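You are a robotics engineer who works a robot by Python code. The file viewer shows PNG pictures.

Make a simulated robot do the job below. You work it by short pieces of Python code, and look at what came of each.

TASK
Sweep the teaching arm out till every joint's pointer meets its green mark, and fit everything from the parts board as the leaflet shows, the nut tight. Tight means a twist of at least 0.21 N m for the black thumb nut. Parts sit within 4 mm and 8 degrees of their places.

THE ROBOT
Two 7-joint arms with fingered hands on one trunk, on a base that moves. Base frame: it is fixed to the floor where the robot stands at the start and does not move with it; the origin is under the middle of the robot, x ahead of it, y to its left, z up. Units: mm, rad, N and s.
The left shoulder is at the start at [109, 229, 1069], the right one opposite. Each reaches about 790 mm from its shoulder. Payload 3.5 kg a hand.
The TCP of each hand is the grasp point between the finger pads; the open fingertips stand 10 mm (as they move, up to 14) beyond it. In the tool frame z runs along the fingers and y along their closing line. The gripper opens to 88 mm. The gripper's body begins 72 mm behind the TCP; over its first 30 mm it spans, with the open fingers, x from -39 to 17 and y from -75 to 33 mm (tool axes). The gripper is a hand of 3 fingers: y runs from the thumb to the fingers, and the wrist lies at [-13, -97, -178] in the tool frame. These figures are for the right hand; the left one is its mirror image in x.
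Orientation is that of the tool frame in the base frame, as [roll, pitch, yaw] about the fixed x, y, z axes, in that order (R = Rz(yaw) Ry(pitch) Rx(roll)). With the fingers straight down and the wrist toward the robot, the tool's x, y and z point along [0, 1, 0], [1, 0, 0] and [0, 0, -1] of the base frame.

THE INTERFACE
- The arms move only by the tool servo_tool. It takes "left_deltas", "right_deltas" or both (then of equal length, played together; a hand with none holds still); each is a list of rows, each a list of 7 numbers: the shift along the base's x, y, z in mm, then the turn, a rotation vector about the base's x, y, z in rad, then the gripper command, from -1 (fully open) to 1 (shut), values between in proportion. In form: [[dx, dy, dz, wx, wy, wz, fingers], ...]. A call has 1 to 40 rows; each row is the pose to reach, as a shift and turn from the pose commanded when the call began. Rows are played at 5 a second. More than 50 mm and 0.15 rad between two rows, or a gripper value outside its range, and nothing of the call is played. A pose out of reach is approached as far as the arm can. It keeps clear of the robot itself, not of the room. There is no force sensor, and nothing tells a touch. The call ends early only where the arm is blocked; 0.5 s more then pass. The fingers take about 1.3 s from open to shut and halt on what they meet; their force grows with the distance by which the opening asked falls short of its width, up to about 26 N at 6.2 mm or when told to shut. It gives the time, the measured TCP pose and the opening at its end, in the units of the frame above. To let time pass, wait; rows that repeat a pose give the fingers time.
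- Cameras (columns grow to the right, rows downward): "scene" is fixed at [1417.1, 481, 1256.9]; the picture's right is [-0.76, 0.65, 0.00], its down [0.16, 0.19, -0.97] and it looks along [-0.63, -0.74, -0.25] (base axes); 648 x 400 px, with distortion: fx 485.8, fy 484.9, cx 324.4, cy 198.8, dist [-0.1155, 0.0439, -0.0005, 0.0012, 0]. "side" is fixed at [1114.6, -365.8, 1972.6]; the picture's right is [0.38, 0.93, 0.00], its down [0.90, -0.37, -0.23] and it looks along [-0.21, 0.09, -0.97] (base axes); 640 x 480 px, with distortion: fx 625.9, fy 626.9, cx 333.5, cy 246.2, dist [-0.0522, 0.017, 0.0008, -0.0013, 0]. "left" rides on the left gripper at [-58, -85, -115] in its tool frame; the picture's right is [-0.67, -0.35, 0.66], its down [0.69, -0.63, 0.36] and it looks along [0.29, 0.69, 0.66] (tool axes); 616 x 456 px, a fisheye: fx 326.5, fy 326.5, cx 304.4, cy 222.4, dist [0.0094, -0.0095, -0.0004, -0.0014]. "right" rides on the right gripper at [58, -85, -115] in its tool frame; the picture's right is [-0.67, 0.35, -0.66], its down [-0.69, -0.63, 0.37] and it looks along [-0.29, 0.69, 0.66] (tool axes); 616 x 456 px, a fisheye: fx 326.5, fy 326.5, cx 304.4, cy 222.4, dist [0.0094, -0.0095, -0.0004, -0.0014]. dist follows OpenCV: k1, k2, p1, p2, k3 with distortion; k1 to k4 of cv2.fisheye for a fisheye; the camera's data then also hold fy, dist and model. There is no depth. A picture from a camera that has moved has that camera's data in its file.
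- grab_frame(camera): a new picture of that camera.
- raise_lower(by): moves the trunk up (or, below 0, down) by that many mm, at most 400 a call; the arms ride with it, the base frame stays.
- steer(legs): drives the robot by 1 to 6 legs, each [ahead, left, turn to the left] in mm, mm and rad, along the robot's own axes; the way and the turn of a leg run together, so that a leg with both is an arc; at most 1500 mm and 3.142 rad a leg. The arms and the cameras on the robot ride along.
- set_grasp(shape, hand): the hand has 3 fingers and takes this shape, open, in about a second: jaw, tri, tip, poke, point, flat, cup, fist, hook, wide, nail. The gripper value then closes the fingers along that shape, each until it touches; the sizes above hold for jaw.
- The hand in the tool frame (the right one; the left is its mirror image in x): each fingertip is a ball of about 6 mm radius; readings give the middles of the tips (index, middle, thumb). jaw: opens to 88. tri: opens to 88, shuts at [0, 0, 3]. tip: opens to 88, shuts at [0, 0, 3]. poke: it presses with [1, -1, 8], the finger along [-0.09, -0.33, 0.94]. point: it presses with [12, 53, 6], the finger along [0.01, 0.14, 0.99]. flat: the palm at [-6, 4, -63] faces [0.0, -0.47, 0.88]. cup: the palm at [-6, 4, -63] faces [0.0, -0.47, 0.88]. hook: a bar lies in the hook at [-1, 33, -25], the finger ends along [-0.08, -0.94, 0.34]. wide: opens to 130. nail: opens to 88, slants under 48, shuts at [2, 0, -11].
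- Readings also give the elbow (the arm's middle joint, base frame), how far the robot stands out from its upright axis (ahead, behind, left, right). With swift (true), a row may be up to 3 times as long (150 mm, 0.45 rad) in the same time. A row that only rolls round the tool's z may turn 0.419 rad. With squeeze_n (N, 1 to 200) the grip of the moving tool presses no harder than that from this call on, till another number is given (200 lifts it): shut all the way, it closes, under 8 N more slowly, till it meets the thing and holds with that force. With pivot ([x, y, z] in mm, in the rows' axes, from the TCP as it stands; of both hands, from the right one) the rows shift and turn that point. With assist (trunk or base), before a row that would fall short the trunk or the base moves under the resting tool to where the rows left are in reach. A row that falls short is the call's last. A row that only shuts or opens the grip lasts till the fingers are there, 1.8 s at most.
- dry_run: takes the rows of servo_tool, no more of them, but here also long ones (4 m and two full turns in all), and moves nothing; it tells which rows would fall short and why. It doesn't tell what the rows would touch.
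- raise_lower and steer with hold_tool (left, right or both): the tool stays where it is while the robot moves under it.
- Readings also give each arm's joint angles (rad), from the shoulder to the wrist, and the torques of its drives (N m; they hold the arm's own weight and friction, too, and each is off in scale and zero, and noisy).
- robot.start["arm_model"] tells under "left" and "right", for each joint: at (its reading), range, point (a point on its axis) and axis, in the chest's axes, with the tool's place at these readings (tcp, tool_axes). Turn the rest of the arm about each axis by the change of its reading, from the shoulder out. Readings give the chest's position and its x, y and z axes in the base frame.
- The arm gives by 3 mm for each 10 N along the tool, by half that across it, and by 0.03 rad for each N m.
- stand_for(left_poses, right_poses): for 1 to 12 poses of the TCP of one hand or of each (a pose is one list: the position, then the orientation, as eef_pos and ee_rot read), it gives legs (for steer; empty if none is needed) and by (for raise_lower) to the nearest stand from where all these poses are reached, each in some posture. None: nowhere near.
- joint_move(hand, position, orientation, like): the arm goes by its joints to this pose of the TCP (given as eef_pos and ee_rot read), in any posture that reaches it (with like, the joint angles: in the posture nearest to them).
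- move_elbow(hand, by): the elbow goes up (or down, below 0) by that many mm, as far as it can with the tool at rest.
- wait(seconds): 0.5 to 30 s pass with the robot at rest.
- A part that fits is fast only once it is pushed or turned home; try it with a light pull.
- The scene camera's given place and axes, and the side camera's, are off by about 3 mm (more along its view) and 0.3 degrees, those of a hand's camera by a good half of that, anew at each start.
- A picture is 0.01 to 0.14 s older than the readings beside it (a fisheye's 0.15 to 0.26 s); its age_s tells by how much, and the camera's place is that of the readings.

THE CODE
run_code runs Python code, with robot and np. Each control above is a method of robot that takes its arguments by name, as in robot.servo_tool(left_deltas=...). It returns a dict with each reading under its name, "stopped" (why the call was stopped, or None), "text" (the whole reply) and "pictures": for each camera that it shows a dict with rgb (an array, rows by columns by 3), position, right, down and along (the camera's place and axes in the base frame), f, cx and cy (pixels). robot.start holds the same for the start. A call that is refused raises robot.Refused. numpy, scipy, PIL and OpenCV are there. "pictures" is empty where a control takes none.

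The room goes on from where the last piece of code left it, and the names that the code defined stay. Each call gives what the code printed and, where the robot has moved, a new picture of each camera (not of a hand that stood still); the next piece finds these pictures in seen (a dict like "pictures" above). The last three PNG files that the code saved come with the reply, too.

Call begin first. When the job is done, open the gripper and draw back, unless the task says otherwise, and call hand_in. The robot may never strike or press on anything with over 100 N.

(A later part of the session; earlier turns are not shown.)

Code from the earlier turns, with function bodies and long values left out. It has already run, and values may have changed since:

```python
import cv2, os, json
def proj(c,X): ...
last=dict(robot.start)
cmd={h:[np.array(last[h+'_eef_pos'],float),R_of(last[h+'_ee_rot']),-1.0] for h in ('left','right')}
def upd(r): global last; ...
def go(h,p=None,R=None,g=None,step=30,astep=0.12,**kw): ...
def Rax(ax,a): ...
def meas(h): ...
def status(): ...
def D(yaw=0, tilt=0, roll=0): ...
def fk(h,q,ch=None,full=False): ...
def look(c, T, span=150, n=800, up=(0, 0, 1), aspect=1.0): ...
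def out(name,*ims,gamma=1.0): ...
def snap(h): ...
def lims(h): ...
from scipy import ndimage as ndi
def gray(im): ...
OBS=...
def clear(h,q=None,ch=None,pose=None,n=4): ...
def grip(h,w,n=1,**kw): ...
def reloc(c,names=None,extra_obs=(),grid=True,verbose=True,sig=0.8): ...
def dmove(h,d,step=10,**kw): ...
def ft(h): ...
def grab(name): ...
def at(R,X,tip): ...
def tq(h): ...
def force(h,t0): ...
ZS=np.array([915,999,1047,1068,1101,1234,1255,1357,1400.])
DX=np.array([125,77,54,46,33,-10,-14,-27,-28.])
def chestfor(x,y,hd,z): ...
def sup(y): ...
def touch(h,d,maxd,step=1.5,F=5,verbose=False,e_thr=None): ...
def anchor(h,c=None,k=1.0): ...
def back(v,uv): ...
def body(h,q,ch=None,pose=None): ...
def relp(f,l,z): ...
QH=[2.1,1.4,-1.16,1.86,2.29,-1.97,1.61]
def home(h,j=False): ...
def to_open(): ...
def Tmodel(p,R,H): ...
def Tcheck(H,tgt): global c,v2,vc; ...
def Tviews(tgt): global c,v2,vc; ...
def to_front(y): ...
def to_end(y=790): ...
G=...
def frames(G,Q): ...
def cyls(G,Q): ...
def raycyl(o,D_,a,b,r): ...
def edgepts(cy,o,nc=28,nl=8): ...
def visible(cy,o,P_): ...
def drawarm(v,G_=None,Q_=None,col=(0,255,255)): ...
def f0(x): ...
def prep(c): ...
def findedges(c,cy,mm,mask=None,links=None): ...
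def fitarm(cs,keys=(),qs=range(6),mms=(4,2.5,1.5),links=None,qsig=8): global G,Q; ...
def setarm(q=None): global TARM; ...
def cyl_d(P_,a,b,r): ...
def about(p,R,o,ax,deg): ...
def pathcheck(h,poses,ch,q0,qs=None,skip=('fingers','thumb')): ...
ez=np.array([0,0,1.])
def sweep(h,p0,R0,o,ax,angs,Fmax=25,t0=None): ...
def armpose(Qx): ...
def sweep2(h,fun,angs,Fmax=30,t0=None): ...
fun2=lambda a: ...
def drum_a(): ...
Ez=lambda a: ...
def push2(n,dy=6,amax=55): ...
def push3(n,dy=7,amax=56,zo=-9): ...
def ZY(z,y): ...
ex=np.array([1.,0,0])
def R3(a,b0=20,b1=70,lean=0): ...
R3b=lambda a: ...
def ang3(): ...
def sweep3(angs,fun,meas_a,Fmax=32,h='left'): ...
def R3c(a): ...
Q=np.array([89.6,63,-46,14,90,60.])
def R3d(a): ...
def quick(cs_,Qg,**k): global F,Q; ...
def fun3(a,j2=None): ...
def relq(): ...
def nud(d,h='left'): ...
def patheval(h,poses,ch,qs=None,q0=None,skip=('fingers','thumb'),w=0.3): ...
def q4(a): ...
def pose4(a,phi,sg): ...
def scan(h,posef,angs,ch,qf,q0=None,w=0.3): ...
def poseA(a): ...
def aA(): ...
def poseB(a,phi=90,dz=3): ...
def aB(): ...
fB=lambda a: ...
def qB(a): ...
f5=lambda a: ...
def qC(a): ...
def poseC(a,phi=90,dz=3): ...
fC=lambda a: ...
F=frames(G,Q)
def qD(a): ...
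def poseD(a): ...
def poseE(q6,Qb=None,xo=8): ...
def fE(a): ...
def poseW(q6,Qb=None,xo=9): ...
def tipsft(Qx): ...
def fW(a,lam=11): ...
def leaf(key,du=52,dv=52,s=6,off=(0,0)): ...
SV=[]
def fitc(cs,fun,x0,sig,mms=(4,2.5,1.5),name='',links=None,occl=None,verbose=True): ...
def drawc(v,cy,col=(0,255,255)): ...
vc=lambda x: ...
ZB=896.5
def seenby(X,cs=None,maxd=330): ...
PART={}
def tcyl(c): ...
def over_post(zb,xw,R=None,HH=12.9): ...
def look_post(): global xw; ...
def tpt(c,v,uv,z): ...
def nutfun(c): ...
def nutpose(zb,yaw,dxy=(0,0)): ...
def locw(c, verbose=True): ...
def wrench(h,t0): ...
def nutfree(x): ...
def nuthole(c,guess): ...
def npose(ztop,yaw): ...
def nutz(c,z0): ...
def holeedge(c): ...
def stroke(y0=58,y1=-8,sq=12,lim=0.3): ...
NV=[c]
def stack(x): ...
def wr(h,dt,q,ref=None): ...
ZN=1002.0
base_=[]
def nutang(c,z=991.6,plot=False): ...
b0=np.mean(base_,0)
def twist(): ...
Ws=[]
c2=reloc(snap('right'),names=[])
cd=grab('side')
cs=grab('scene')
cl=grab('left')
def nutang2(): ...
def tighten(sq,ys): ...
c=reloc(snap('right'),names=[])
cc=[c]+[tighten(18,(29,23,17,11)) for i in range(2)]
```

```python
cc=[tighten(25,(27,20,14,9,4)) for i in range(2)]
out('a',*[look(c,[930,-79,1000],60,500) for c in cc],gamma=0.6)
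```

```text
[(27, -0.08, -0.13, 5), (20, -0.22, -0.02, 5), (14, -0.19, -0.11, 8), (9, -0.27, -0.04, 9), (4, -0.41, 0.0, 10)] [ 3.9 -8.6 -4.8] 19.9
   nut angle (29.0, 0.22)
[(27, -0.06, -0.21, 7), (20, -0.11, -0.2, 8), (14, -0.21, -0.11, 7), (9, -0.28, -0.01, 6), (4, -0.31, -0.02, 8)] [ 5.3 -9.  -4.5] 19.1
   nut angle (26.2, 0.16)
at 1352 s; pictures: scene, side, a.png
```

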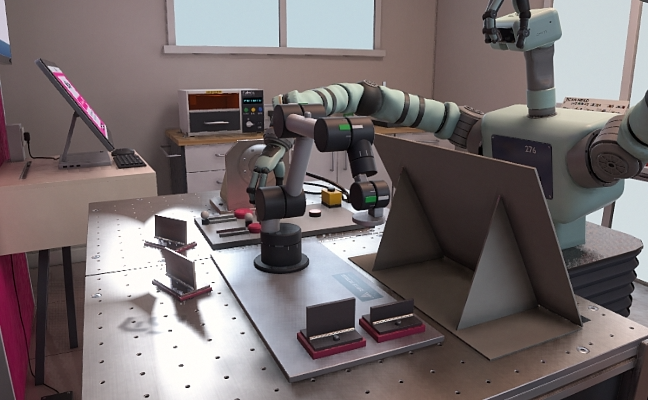

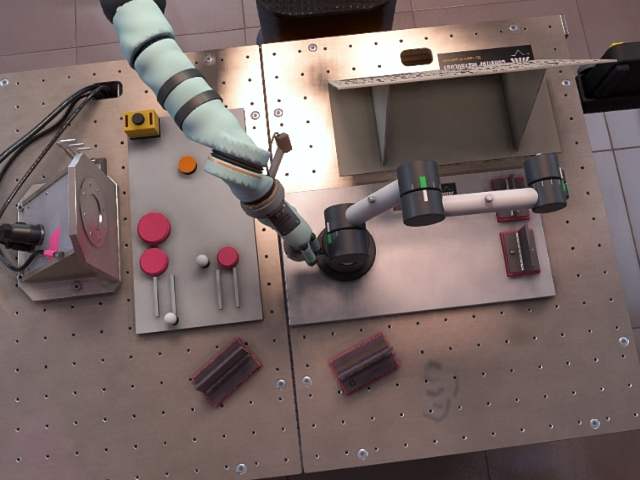

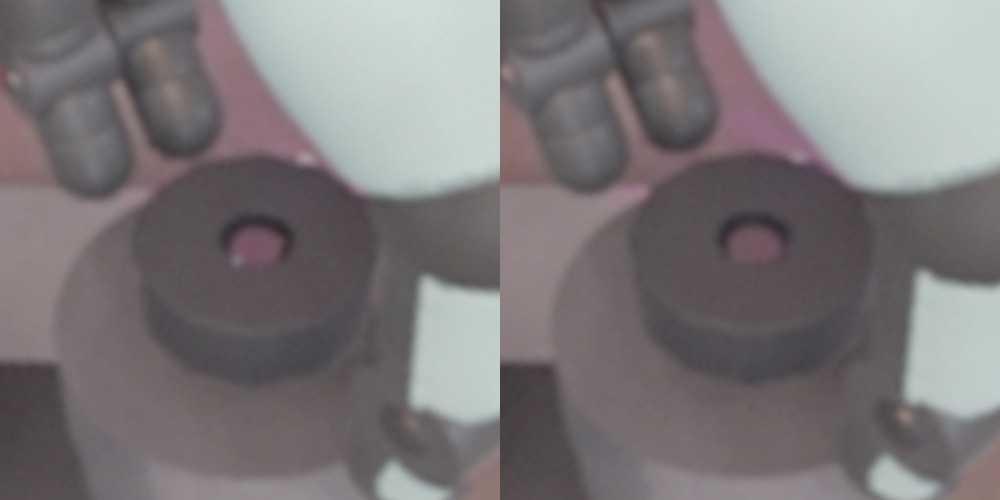

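```python
dmove('right',[0,0,35],step=12); go('right',[880,-170,1080],D(15,0)); go('right',[700,-230,1230],D(0,5))
cs=grab('scene'); cd=grab('side')
for n_,x0,vs_ in (('capL',[853,-335,907,29,ZB],SV[:2]+[SV[-1]]),('capM',[915,-338,907,24,ZB],SV[2:3]+SV[8:10])):
    PART[n_]=fitc(vs_+[cd],vc,x0,[5,5,0.5,3,0.3],name=n_)
F=frames(G,Q)
def Rcap(roll,al=0):
    r_=np.radians(roll); y=np.array([0,np.cos(r_),-np.sin(r_)]); R=ZY(ex,y); return R@Rax([0,1,0],np.radians(al))
print(Rcap(0,20)[:,2])
for by,zc in ((-330,1100),(-330,1170),(-250,1100)):
    ch=chestfor(222,by,0,zc)
    print(by,zc,'pickL',scan('left',lambda a:(PART['capL'][:3],D(a,0)),[-30,-45,-60,-90],ch,lambda a:Q))
    print(by,zc,'pickM',scan('left',lambda a:(PART['capM'][:3],D(a,0)),[-30,-45,-60,-90],ch,lambda a:Q))
    print(by,zc,'shoulder',scan('left',lambda a:(F['S']+F['n']*50,Rcap(a)),[0,15,30,45],ch,lambda a:Q))
for by,zc in ((-250,1170),(-130,1245),(-130,1300)):
    ch=chestfor(222,by,0,zc)
    print(by,zc,'elbow',scan('left',lambda a:(F['E']+F['n']*50,Rcap(a)),[0,15,30,45,60],ch,lambda a:Q))
```

```text
right at [ 926.47  -78.   1034.4 ] err [-2.13 -0.33 -1.4 ] rerr [ 0.06 -0.28 -0.02] w 46.6 t 1352.8
right at [ 879.7  -170.85 1077.1 ] err [-0.3  -0.85 -2.9 ] rerr [-0.09 -0.12  0.1 ] w 46.6 t 1354.7
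right at [ 699.18 -231.4  1228.7 ] err [-0.82 -1.4  -1.3 ] rerr [ 0.17 -0.25  0.32] w 46.6 t 1357.0
capL [ 853.27 -334.01  906.89   28.57  896.58] n [35, 55, 29, 56] med px 0.18
capM [ 914.73 -336.77  907.17   24.14  896.58] n [36, 32, 26, 54] med px 0.13
[ 0.94  0.   -0.34]
-330 1100 pickL -30:m1.0/q6-1.3/c9 -45:m1.0/q6-1.2/c9 -60:m1.0/q6-1.2/c9 -90:m0.7/q6-1.6/c9
-330 1100 pickM -30:m0.8/q6-1.2/c9 -45:m0.7/q6-1.2/c9 -60:m0.5/q6-1.3/c9 -90:Xm0.5/q6-1.7/c-8
-330 1100 shoulder 0:m0.4/q6-1.0/c-54 15:m0.3/q6-1.2/c-50 30:m0.2/q6-1.3/c-52 45:m0.2/q6-1.5/c-48
-330 1170 pickL -30:m0.9/q6-1.1/c9 -45:m0.9/q6-1.0/c9 -60:m0.8/q6-1.1/c9 -90:Xm0.4/q6-1.5/c4
-330 1170 pickM -30:m0.4/q6-1.0/c9 -45:Xm0.0/q6-1.0/c4 -60:Xm0.0/q6-1.2/c-7 -90:Xm0.0/q6-1.5/c-10
-330 1170 shoulder 0:m0.3/q6-0.8/c-1 15:m0.3/q6-0.9/c8 30:m0.2/q6-1.0/c10 45:m0.2/q6-1.2/c8
-250 1100 pickL -30:m0.8/q6-1.3/c9 -45:m0.8/q6-1.2/c9 -60:m0.7/q6-1.2/c9 -90:Xm0.5/q6-1.5/c3
-250 1100 pickM -30:m0.4/q6-1.1/c9 -45:Xm0.2/q6-1.1/c6 -60:Xm0.4/q6-1.2/c-8 -90:Xm0.4/q6-1.6/c-17
-250 1100 shoulder 0:m0.3/q6-1.2/c-55 15:m0.2/q6-1.3/c-47 30:m0.2/q6-1.4/c-46 45:m0.1/q6-1.5/c-50
-250 1170 elbow 0:m0.5/q6-1.2/c-22 15:m0.4/q6-1.3/c-4 30:m0.3/q6-1.5/c11 45:m0.3/q6-1.6/c24 60:m0.2/q6-1.7/c35
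-130 1245 elbow 0:m0.3/q6-1.2/c-22 15:m0.2/q6-1.3/c-4 30:m0.2/q6-1.3/c11 45:m0.1/q6-1.4/c24 60:m0.0/q6-1.5/c35
-130 1300 elbow 0:m0.1/q6-1.1/c-22 15:m0.1/q6-1.1/c-4 30:m0.1/q6-1.2/c11 45:m0.1/q6-1.3/c24 60:m0.0/q6-1.4/c35
at 1357 s; pictures: scene, right, side
```

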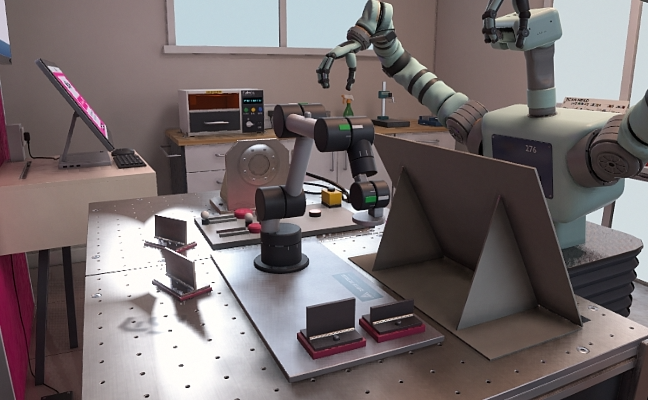

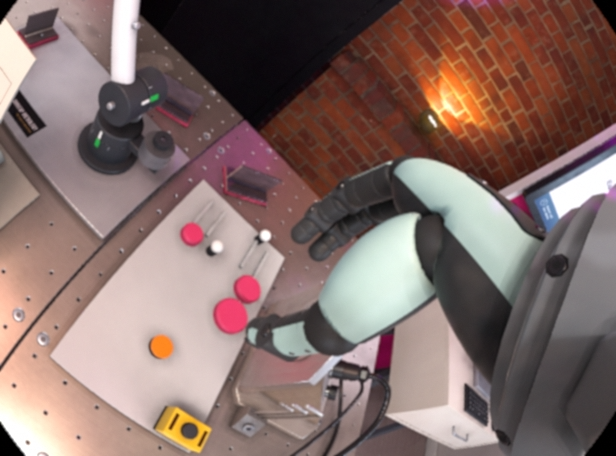

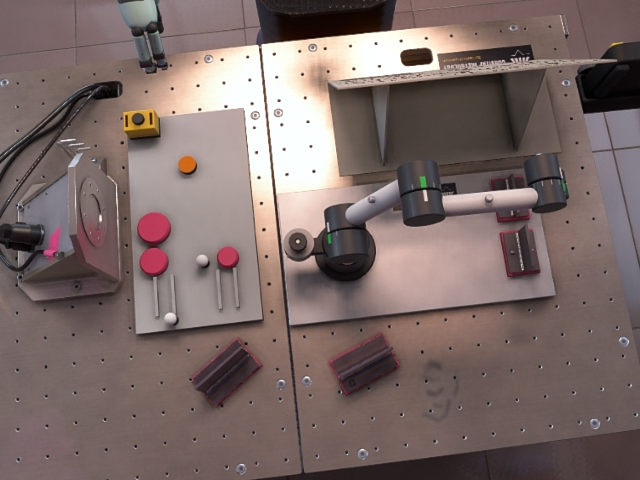

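```python
import inspect
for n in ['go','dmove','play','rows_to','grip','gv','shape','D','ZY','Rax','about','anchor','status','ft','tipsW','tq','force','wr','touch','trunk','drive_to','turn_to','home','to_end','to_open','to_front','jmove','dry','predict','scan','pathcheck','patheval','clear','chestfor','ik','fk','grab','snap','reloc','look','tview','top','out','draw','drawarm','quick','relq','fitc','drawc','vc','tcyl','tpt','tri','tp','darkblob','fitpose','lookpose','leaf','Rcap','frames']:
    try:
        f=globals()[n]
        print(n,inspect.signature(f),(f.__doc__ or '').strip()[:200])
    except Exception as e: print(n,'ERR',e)
status()
```

```text
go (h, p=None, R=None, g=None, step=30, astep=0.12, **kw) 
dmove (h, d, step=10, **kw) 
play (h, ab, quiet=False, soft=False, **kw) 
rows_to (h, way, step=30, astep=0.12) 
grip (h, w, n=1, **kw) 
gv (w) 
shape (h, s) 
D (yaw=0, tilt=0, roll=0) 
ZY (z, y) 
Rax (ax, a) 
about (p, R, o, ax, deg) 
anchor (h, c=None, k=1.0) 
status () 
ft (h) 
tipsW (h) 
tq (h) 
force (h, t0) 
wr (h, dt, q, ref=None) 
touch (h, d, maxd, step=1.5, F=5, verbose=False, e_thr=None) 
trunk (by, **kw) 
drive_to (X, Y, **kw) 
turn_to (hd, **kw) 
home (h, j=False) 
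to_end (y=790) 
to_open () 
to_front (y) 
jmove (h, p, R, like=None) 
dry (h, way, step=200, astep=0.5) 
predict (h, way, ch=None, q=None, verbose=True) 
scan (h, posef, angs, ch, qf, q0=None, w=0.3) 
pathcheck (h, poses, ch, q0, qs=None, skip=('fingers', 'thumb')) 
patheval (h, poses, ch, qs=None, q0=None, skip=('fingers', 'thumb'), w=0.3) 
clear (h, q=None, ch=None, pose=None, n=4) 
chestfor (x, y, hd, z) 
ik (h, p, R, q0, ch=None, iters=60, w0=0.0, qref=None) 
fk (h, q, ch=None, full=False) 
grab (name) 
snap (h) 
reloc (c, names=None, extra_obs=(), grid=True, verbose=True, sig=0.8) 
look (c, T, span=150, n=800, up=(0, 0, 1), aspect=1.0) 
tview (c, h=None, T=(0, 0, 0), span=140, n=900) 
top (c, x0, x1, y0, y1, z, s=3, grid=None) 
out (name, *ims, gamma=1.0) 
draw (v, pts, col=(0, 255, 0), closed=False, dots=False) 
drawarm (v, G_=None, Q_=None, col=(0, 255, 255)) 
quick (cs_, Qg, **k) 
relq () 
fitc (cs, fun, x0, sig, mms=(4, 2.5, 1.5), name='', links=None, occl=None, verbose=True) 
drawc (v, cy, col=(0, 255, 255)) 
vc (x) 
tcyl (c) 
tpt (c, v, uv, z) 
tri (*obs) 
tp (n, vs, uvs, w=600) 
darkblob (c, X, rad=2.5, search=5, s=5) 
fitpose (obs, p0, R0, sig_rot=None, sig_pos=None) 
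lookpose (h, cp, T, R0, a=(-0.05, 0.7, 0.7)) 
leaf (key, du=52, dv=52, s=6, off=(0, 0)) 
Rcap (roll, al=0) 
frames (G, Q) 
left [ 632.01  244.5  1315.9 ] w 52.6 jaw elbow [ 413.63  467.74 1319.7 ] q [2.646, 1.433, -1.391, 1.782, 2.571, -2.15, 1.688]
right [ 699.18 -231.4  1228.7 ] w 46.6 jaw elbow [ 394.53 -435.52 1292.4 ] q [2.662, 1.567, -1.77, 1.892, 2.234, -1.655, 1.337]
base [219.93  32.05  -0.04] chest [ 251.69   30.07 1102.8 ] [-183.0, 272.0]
at 1357 s; pictures: none, as the robot has not moved
```

```python
ims=[leaf((131,130),off=(0,-25),s=7),leaf((50,130),off=(0,-25),s=7),leaf((375,75),off=(0,-25),s=7)]
print([type(i) for i in ims])
out('a',*ims)
out('b',leaf((250,72),du=75,dv=70,s=6,off=(0,-20)),leaf((90,72),du=75,dv=70,s=6,off=(0,-20)))
```

```text
[<class 'numpy.ndarray'>, <class 'numpy.ndarray'>, <class 'numpy.ndarray'>]
at 1357 s; pictures: b.png
```

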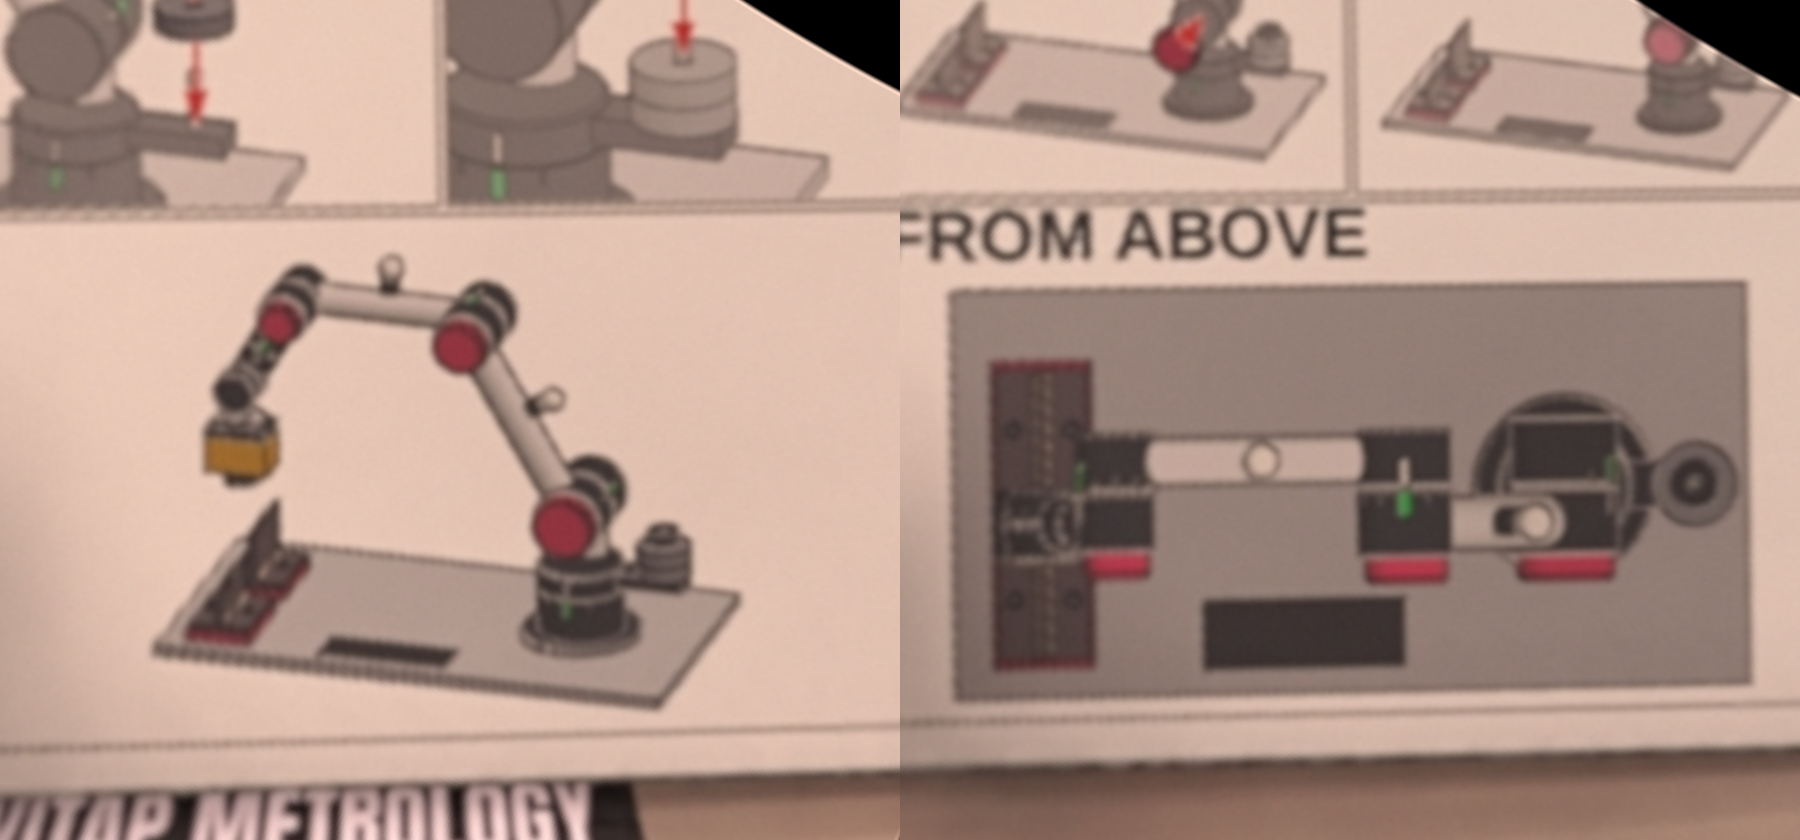

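```python
out('c',*ims,gamma=1.1)
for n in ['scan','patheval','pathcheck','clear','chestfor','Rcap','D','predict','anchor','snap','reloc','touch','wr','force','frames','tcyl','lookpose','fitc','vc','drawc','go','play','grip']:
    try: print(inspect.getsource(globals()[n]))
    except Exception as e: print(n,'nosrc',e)
```

```text
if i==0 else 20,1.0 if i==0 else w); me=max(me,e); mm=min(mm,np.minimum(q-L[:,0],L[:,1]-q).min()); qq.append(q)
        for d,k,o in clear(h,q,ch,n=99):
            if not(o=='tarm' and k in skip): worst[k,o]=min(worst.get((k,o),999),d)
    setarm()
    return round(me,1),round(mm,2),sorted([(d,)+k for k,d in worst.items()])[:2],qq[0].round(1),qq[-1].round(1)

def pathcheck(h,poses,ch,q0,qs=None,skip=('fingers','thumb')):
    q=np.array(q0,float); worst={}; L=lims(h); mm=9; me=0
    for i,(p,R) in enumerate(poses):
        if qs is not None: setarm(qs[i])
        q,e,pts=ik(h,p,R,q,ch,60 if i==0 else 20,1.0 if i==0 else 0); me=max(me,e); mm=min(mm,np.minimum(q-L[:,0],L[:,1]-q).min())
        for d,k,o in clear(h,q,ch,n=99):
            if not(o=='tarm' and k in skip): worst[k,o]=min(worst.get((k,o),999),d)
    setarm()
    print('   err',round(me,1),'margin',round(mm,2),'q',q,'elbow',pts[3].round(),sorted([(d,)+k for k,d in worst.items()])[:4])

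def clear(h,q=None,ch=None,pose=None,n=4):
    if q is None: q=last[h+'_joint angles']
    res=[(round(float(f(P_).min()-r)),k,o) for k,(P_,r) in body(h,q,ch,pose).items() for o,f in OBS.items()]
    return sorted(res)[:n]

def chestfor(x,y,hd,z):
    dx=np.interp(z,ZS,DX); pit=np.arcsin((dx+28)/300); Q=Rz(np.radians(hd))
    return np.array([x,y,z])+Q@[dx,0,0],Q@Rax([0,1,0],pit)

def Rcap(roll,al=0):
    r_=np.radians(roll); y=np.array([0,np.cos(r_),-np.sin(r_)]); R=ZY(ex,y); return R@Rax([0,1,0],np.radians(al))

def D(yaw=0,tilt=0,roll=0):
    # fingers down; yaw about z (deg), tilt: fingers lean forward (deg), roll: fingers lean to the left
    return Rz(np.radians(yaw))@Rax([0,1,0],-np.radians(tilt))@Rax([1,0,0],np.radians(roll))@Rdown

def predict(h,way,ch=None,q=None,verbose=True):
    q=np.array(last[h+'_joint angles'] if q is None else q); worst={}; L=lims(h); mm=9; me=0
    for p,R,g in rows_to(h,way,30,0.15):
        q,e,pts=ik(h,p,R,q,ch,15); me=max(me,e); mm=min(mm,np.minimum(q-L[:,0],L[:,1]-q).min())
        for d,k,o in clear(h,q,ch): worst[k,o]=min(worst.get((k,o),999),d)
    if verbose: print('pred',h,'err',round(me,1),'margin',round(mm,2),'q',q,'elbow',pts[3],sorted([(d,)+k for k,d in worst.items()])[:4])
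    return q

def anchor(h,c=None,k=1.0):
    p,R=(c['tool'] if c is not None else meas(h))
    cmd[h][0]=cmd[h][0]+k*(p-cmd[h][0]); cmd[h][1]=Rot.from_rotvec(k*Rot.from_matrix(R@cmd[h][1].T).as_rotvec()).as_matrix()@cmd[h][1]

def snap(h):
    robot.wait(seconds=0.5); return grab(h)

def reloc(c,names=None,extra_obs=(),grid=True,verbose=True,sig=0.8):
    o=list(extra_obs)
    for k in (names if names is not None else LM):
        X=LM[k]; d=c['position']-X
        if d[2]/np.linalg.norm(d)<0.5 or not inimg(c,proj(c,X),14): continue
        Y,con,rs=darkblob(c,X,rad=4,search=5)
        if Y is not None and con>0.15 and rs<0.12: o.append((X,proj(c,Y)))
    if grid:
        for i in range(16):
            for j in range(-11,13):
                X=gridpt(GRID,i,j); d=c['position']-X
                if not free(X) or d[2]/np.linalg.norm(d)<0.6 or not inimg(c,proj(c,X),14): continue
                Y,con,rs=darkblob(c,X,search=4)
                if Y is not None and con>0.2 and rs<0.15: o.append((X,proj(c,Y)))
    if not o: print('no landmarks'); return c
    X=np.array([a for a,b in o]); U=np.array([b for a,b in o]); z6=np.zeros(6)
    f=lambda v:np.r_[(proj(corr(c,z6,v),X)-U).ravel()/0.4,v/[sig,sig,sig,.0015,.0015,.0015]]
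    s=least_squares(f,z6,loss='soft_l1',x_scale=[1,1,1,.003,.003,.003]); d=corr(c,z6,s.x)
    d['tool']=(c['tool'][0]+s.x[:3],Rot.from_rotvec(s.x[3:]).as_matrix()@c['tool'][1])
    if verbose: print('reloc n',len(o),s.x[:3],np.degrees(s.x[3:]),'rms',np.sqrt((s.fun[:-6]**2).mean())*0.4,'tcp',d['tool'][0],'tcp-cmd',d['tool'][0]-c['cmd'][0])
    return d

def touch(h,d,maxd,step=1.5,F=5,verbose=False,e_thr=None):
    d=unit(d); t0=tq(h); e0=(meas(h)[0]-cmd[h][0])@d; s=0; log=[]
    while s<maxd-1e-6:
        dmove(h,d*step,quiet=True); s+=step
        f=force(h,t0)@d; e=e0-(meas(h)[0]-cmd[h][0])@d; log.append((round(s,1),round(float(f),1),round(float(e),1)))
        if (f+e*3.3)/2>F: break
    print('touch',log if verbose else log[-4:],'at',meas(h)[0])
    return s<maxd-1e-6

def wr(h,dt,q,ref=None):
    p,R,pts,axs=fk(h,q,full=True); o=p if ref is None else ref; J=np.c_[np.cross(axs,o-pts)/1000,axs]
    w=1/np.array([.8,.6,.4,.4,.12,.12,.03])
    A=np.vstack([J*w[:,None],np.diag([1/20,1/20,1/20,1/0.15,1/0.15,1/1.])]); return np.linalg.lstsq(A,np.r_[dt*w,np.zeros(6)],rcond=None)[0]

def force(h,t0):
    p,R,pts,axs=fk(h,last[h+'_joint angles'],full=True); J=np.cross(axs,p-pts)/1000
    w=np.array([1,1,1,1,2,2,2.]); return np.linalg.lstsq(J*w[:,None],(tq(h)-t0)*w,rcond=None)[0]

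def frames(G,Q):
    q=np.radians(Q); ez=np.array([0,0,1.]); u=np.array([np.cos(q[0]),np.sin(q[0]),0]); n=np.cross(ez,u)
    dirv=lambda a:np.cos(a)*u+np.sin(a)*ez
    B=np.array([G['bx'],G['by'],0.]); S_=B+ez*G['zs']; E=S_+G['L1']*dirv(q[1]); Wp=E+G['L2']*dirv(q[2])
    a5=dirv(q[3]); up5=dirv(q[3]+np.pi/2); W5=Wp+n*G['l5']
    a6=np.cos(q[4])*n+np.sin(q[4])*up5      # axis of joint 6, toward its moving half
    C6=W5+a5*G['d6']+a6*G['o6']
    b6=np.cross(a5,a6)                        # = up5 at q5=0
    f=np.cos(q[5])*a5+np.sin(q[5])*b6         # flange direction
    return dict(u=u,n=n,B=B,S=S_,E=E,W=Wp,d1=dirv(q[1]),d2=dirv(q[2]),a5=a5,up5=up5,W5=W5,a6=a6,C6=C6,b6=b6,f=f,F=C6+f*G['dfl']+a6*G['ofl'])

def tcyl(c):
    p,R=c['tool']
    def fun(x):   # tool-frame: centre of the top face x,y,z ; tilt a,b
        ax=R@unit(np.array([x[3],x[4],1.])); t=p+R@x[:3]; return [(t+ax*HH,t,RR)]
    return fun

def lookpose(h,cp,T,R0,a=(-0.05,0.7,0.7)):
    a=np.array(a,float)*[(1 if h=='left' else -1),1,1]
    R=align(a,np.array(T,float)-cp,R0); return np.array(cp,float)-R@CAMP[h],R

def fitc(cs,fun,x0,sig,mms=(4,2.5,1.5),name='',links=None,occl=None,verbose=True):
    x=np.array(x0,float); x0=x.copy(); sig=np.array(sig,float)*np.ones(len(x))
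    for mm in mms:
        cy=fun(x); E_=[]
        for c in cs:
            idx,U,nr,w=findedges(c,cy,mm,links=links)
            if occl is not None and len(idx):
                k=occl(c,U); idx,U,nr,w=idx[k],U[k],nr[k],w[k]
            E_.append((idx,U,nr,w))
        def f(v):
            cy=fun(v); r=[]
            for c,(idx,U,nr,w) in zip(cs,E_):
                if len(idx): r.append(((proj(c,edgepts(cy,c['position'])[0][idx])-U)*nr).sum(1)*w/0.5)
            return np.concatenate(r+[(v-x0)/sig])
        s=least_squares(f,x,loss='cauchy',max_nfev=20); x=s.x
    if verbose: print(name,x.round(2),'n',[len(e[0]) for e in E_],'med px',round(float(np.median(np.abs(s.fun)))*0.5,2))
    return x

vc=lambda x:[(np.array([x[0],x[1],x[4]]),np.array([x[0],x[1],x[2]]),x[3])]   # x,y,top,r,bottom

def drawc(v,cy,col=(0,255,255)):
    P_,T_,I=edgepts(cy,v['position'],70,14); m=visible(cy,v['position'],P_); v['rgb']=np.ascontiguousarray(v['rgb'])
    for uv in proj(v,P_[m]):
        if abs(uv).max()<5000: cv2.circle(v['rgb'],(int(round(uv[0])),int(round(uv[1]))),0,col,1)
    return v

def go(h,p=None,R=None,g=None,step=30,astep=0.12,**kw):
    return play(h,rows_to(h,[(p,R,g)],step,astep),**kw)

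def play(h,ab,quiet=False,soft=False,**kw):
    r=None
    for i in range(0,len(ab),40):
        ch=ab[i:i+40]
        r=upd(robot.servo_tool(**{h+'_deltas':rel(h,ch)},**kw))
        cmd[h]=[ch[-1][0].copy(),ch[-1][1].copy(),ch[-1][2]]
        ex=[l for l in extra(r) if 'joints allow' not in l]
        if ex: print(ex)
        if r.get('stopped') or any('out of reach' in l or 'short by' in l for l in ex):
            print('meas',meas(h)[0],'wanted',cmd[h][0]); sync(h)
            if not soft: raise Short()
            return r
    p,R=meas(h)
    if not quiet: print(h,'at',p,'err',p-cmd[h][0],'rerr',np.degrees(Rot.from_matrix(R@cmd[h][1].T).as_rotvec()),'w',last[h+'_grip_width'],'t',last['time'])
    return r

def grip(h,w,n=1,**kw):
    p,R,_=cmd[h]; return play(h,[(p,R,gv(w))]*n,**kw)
at 1357 s; pictures: none, as the robot has not moved
```

```python
ims=[leaf((131,130),off=(0,-25),s=6),leaf((50,130),off=(0,-25),s=6),leaf((375,75),off=(0,-25),s=6)]
print([i.shape for i in ims]); out('c',*ims,gamma=1.1)
print(OBS.keys()); print(G)
```

```text
[(624, 624, 3), (624, 624, 3), (624, 624, 3)]
dict_keys(['leaflet', 'sup1', 'sup2', 'table', 'fixture', 'pendant', 'desk', 'tarm', 'tees'])
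{'bx': np.float64(930.9658752138804), 'by': np.float64(-0.8601854685729208), 'rf': np.float64(54.15936226287825), 'zf': np.float64(899.4080727268486), 'rb': np.float64(38.810731644134194), 'z1': np.float64(940.0943320447312), 'z2': np.float64(965.25106573924), 'zs': np.float64(1018.1844926747453), 'rs': np.float64(31.21662830167236), 'ws': np.float64(40.25147918986648), 'L1': np.float64(189.98332119930797), 'lu': np.float64(21.331878549282134), 'ru': np.float64(16.035878977240472), 're': np.float64(27.224397143078583), 'we1': np.float64(39.764373917962814), 'we2': np.float64(34.725439799107924), 'L2': np.float64(170.67091828261954), 'lf': np.float64(17.895722669293747), 'rfo': np.float64(14.057004213601205), 'rw': np.float64(21.916893258426246), 'ww1': np.float64(34.740336536455914), 'ww2': np.float64(34.00904982010642), 'l5': np.float64(18.636437687643475), 'r5': np.float64(16.596940378137006), 'd5a': np.float64(37.61011305041845), 'd5b': np.float64(59.767977723191336), 'd6': np.float64(87.62816640169451), 'r6': np.float64(18.73260945044315), 'w6a': np.float64(19.827471676719902), 'w6b': np.float64(19.961156864967702), 'dfl': np.float64(30.257257843800907), 'tfl': np.float64(5.785747341115102), 'rfl': np.float64(21.86302785535809), 'o6': 0.0, 'ofl': np.float64(0.4404316076492387)}
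at 1357 s; pictures: c.png
```

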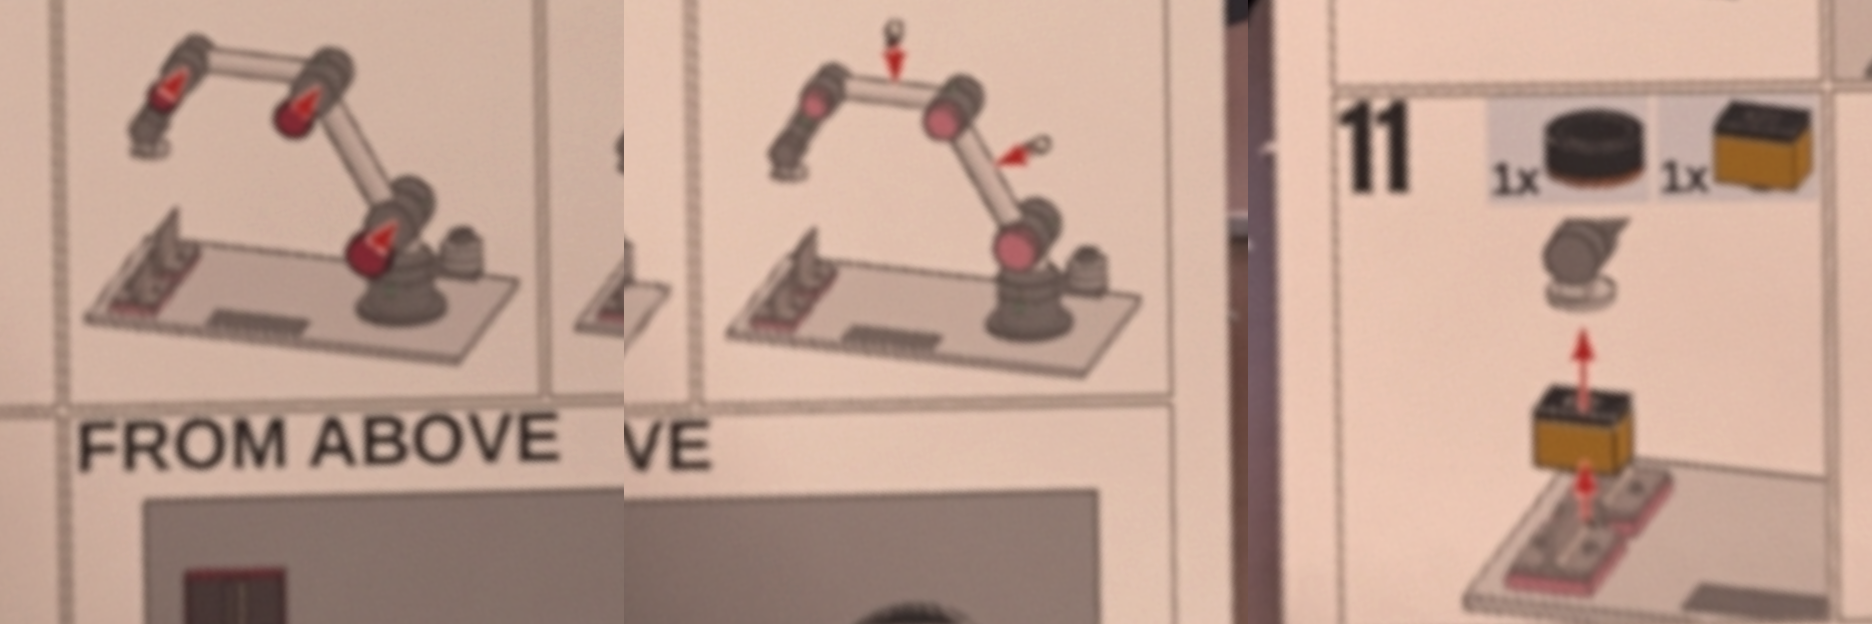

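```python
sc=grab('scene'); sd=grab('side')
out('a',cv2.resize(sc['rgb'],None,fx=2.5,fy=2.5,interpolation=cv2.INTER_CUBIC))
out('b',cv2.resize(sd['rgb'],None,fx=2.2,fy=2.2,interpolation=cv2.INTER_CUBIC))
print(sc['position'],sd['position'])
print({k:np.round(v,1) for k,v in F.items()})
print(lims('left'),lims('right'),QH)
```

```text
[1228.48  849.24 1255.52] [1172.75  -46.96 1975.66]
{'u': array([0., 1., 0.]), 'n': array([-1.,  0.,  0.]), 'B': array([931. ,  -0.9,   0. ]), 'S': array([ 931. ,   -0.9, 1018.2]), 'E': array([ 931.6,   95.3, 1182. ]), 'W': array([ 932.8,  265.9, 1177.8]), 'd1': array([0. , 0.5, 0.9]), 'd2': array([ 0.,  1., -0.]), 'a5': array([ 0. ,  0.5, -0.9]), 'up5': array([0. , 0.9, 0.5]), 'W5': array([ 914.2,  266.1, 1177.8]), 'a6': array([-1.,  0., -0.]), 'C6': array([ 914.5,  308.1, 1101. ]), 'b6': array([-0. ,  0.9,  0.5]), 'f': array([ 0., -0., -1.]), 'F': array([ 914.1,  307.5, 1070.7])}
[[-1.15  2.97]
 [-0.4   2.57]
 [-2.57  2.57]
 [ 0.03  2.51]
 [-2.86  2.86]
 [-2.86  2.86]
 [-3.    3.  ]] [[-1.15  2.97]
 [-0.4   2.57]
 [-2.57  2.57]
 [ 0.03  2.51]
 [-2.86  2.86]
 [-2.86  2.86]
 [-3.    3.  ]] [2.1, 1.4, -1.16, 1.86, 2.29, -1.97, 1.61]
at 1357 s; pictures: a.png, b.png
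```

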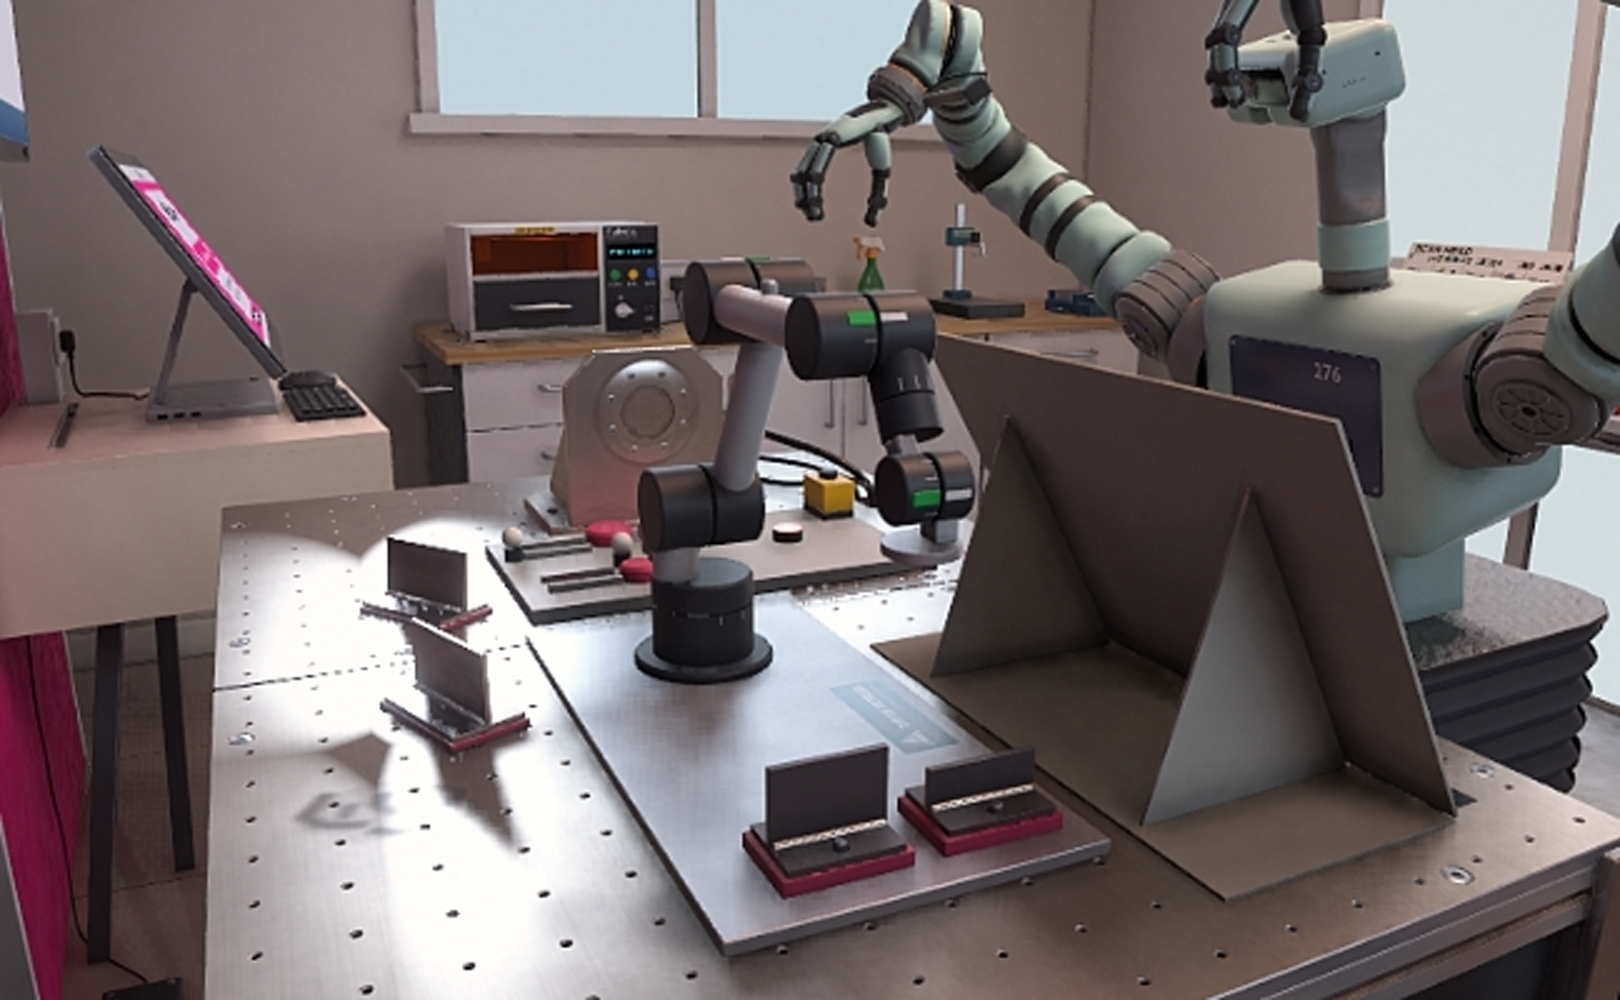

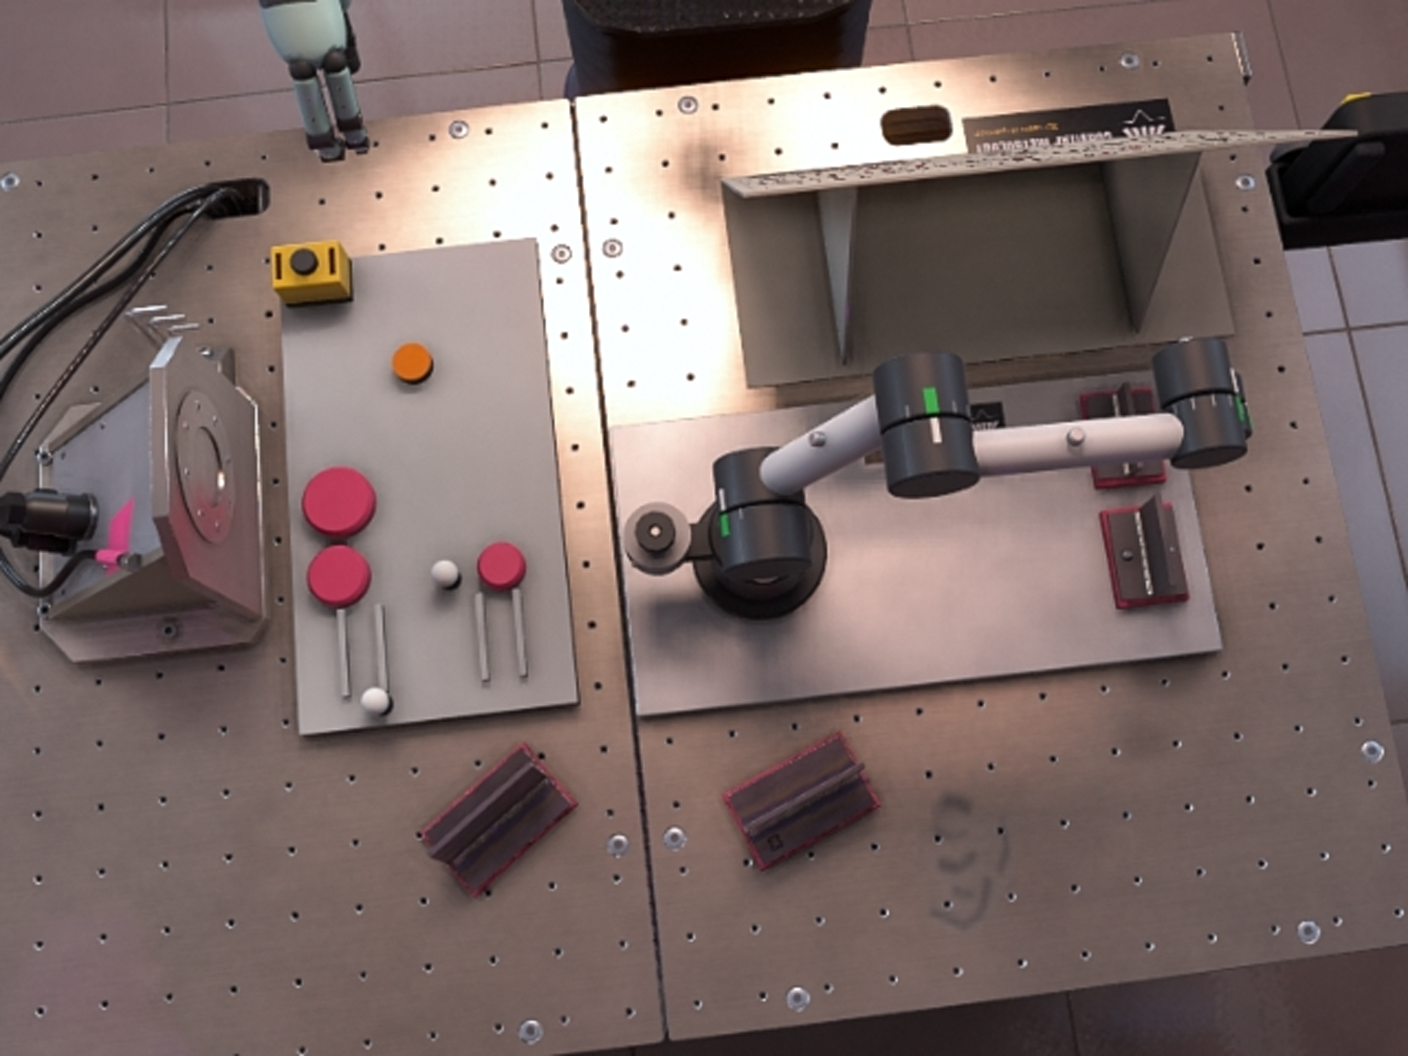

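```python
import time
CAPT={'L':F['S']+F['n']*(40.3+11.5),'M':F['E']+F['n']*(39.8+11.5),'S':F['W']+F['n']*(34.7+11.5)}
print(CAPT, ZS, DX)
def evalcap(h,k,roll,al,ch,q0=None):
    R=Rcap(roll,al); P=CAPT[k]
    return patheval(h,[(P-ex*35,R),(P,R)],ch,q0=q0)
t=time.time(); res=[]
for h,ys,rolls in (('left',(-520,-430,-330),(0,20,40,60)),('right',(-130,30,180),(20,40,60,80))):
    for y in ys:
        for z in (1030,1100,1170,1240):
            ch=chestfor(220,y,0,z)
            for roll in rolls:
                for al in (0,):
                    e,m,c,qa,qb=evalcap(h,'L',roll,al,ch)
                    if e<2 and c[0][0]>5: res.append((c[0][0],m,h,y,z,roll,al,c[0][1:],qb))
for r in sorted(res,key=lambda r:-min(r[0],r[1]*150))[:25]: print(r)
print(time.time()-t)
```

```text
{'L': array([ 879.17,   -0.5 , 1018.18]), 'M': array([ 880.34,   95.66, 1182.03]), 'S': array([ 886.63,  266.24, 1177.84])} [ 915.  999. 1047. 1068. 1101. 1234. 1255. 1357. 1400.] [125.  77.  54.  46.  33. -10. -14. -27. -28.]
(30, np.float64(0.5), 'left', -520, 1240, 0, 0, ('wrist', 'leaflet'), array([ 0.7,  0.1,  0.9,  1.1, -0.9, -0.1,  2.1]))
(30, np.float64(0.31), 'left', -430, 1240, 0, 0, ('wrist', 'leaflet'), array([ 0.7, -0.1,  0.8,  1.2, -1.4, -0.2,  2.6]))
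(25, np.float64(0.55), 'left', -520, 1240, 20, 0, ('wrist', 'leaflet'), array([ 0.7,  0.2,  0.7,  1.2, -0.3, -0.5,  2.2]))
(25, np.float64(0.34), 'left', -430, 1240, 20, 0, ('wrist', 'leaflet'), array([ 0.6, -0. ,  0.6,  1.3, -0.6, -0.6,  2.4]))
(25, np.float64(0.22), 'left', -330, 1240, 20, 0, ('wrist', 'leaflet'), array([ 0.6, -0.2,  0.4,  1.4, -0.9, -0.7,  2.8]))
(11, np.float64(0.78), 'right', -130, 1030, 20, 0, ('wrist', 'leaflet'), array([ 1.9,  0.5, -1.3,  1.6,  0.6, -1. , -0.1]))
(11, np.float64(0.84), 'right', -130, 1100, 20, 0, ('wrist', 'leaflet'), array([ 1.8,  0.4, -1.5,  1.4,  0.4, -0.8,  0. ]))
(11, np.float64(0.72), 'right', -130, 1170, 20, 0, ('wrist', 'leaflet'), array([ 1.6,  0.3, -1.6,  1.2,  0.1, -0.7,  0.2]))
(11, np.float64(0.55), 'right', -130, 1240, 20, 0, ('wrist', 'leaflet'), array([ 1.4,  0.1, -1.6,  0.9, -0.2, -0.6,  0.3]))
(11, np.float64(0.42), 'right', 30, 1030, 20, 0, ('wrist', 'leaflet'), array([ 1.7,  1. , -1.2,  1.9,  0.6, -0.9, -0.3]))
(11, np.float64(0.55), 'right', 30, 1100, 20, 0, ('wrist', 'leaflet'), array([ 1.6,  0.9, -1.3,  1.8,  0.3, -0.7, -0.2]))
(11, np.float64(0.72), 'right', 30, 1170, 20, 0, ('wrist', 'leaflet'), array([ 1.4,  0.8, -1.4,  1.6, -0. , -0.6,  0. ]))
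(11, np.float64(0.96), 'right', 30, 1240, 20, 0, ('wrist', 'leaflet'), array([ 1.2,  0.6, -1.5,  1.4, -0.4, -0.5,  0.3]))
(11, np.float64(0.36), 'right', 180, 1030, 20, 0, ('wrist', 'leaflet'), array([ 1.5,  1.4, -1. ,  2. ,  0.8, -0.4, -0.7]))
(11, np.float64(0.49), 'right', 180, 1100, 20, 0, ('wrist', 'leaflet'), array([ 1.3,  1.3, -1.2,  1.9,  0.3, -0.3, -0.4]))
(11, np.float64(0.66), 'right', 180, 1170, 20, 0, ('wrist', 'leaflet'), array([ 1.1,  1.1, -1.2,  1.7, -0.1, -0.2, -0.2]))
(11, np.float64(0.89), 'right', 180, 1240, 20, 0, ('wrist', 'leaflet'), array([ 0.9,  0.9, -1.1,  1.5, -0.6, -0.1,  0.1]))
(8, np.float64(0.6), 'left', -520, 1170, 20, 0, ('upper', 'table'), array([ 0.7,  0.2,  0.6,  1.5, -0.1, -0.8,  2.2]))
(8, np.float64(0.28), 'left', -330, 1170, 20, 0, ('fore', 'table'), array([ 0.7, -0.1,  0.3,  1.7, -0.6, -1. ,  2.6]))
(6, np.float64(0.64), 'left', -520, 1170, 0, 0, ('fore', 'table'), array([ 0.6,  0.2,  0.6,  1.4, -0.4, -0.5,  2.2]))
(30, np.float64(0.01), 'left', -330, 1240, 0, 0, ('wrist', 'leaflet'), array([ 0.6, -0.1,  0.3,  1.3, -1.3, -0.6,  3. ]))
11.721049070358276
at 1357 s; pictures: none, as the robot has not moved
```

```python
t=time.time()
for k,nm,yaws in (('L','capL',(0,30,45,60,-45)),('M','capM',(30,45,60,90,-45,-60)),('S','capS',(0,45,60,90,-60))):
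    P=np.array([*PART[nm][:2],906.7])
    for y,z in ((30,1100),(30,1040),(-130,1100)):
        ch=chestfor(220,y,0,z); o=[]
        for yaw in yaws:
            e,m,c,qa,qb=patheval('right',[(P+ez*120,D(yaw)),(P,D(yaw))],ch)
            c=[x for x in clear('right',qb,ch,n=20) if x[2]!='table' or x[1] in('fore','upper')][0]
            o.append(f"{yaw}:{'X' if e>2 else ''}m{m:.2f}/{c[0]}{c[1][:2]}{c[2][:3]}")
        print(k,y,z,' '.join(o))
for k in 'MS':
  for h,ys in (('right',(30,180,330)),('left',(-130,30,180))):
    for y in ys:
        for z in (1240,1330):
            ch=chestfor(220,y,0,z); o=[]
            for roll in (30,60,90,120):
                e,m,c,qa,qb=evalcap(h,k,roll,0,ch)
                o.append(f"{roll}:{'X' if e>2 else ''}m{m:.2f}/{c[0][0]}{c[0][1][:2]}{c[0][2][:3]}")
            print(k,h,y,z,' '.join(o))
print(time.time()-t)
```

```text
L 30 1100 0:m1.01/10fofix 30:m0.78/-41fofix 45:m0.67/-57wrfix 60:m0.60/-60fofix -45:m0.99/35fifix
L 30 1040 0:m0.89/-16fofix 30:m0.68/-59fofix 45:m0.57/-45fofix 60:m0.46/-64wrfix -45:m0.89/-24fifix
L -130 1100 0:m0.88/-19fofix 30:m0.98/-62fofix 45:m0.83/-69fofix 60:m0.70/-56wrfix -45:m0.62/5fifix
M 30 1100 30:m0.71/-53wrfix 45:m0.20/-47fofix 60:Xm0.40/-69wrfix 90:Xm0.00/-4fofix -45:m1.01/41fifix -60:m0.87/33fifix
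M 30 1040 30:m0.81/-49fofix 45:m0.50/-64fofix 60:Xm0.38/-63wrfix 90:Xm0.00/-91fotab -45:m0.98/-16fifix -60:m0.85/2fifix
M -130 1100 30:m1.01/-54wrfix 45:m0.87/-73fofix 60:m0.60/-66fofix 90:Xm0.42/-83fofix -45:m0.88/12fofix -60:m0.67/25fifix
S 30 1100 0:m1.15/79thtar 45:m0.77/37fofix 60:m0.40/38fitar 90:Xm0.41/23fofix -60:m0.73/25catar
S 30 1040 0:m1.10/48fofix 45:m0.81/33fofix 60:m0.60/35fofix 90:Xm0.00/20fofix -60:m0.63/39catar
S -130 1100 0:m0.99/36fofix 45:m0.79/23fofix 60:m0.50/15fofix 90:Xm0.40/29fofix -60:Xm0.00/9catar
M right 30 1240 30:m0.93/4calea 60:m0.81/14palea 90:Xm0.00/165upsup 120:Xm0.00/104folea
M right 30 1330 30:m0.81/4calea 60:m0.71/14palea 90:Xm0.00/192folea 120:Xm0.00/107folea
M right 180 1240 30:m0.70/4calea 60:m0.75/14palea 90:Xm0.00/119palea 120:Xm0.00/47palea
M right 180 1330 30:m0.83/4calea 60:m0.84/14palea 90:Xm0.00/99palea 120:Xm0.00/46wrlea
M right 330 1240 30:m0.71/4calea 60:m0.69/14palea 90:Xm0.00/19palea 120:m0.00/13palea
M right 330 1330 30:m0.83/4calea 60:m0.78/14palea 90:Xm0.00/18palea 120:m0.00/13palea
M left -130 1240 30:m0.11/10wrlea 60:m0.00/13palea 90:Xm0.00/22palea 120:m0.68/14palea
M left -130 1330 30:m0.01/10wrlea 60:m0.00/13palea 90:Xm0.00/20palea 120:m0.77/14palea
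M left 30 1240 30:Xm0.00/7wrlea 60:Xm0.00/49palea 90:Xm0.00/76palea 120:m0.78/14palea
M left 30 1330 30:Xm0.00/6wrlea 60:Xm0.00/48palea 90:Xm0.00/67palea 120:m0.87/14palea
M left 180 1240 30:Xm0.00/40patar 60:Xm0.00/103palea 90:Xm0.00/162filea 120:m0.73/14palea
M left 180 1330 30:Xm0.00/47wrlea 60:Xm0.00/50patar 90:Xm0.00/145palea 120:m0.64/14palea
S right 30 1240 30:m0.10/-3calea 60:Xm0.00/17wrlea 90:Xm0.00/21patar 120:Xm0.00/52wrlea
S right 30 1330 30:Xm0.03/-3calea 60:Xm0.00/15wrlea 90:Xm0.00/25patar 120:Xm0.00/64wrlea
S right 180 1240 30:m0.85/-3calea 60:m0.73/18palea 90:Xm0.00/168uplea 120:Xm0.00/81wrtar
S right 180 1330 30:m0.73/-3calea 60:m0.62/18palea 90:Xm0.00/174folea 120:Xm0.00/2patar
S right 330 1240 30:m0.75/-3calea 60:m0.80/18palea 90:Xm0.00/72palea 120:Xm0.00/43patar
S right 330 1330 30:m0.88/-3calea 60:m0.90/18palea 90:Xm0.00/66patar 120:Xm0.00/41patar
S left -130 1240 30:m0.37/4wrlea 60:m0.26/17palea 90:m0.21/16palea 120:m0.59/18palea
S left -130 1330 30:m0.32/4wrlea 60:m0.25/17palea 90:m0.21/16palea 120:m0.39/18palea
S left 30 1240 30:m0.13/4wrlea 60:m0.00/17palea 90:Xm0.00/21palea 120:m0.71/18palea
S left 30 1330 30:m0.03/4wrlea 60:m0.00/17palea 90:Xm0.00/21palea 120:m0.81/18palea
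S left 180 1240 30:Xm0.00/3wrlea 60:Xm0.00/44palea 90:Xm0.00/75palea 120:m0.78/18palea
S left 180 1330 30:Xm0.00/3wrlea 60:Xm0.00/43wrlea 90:Xm0.00/63palea 120:m0.87/18palea
14.704257488250732
at 1357 s; pictures: none, as the robot has not moved
```

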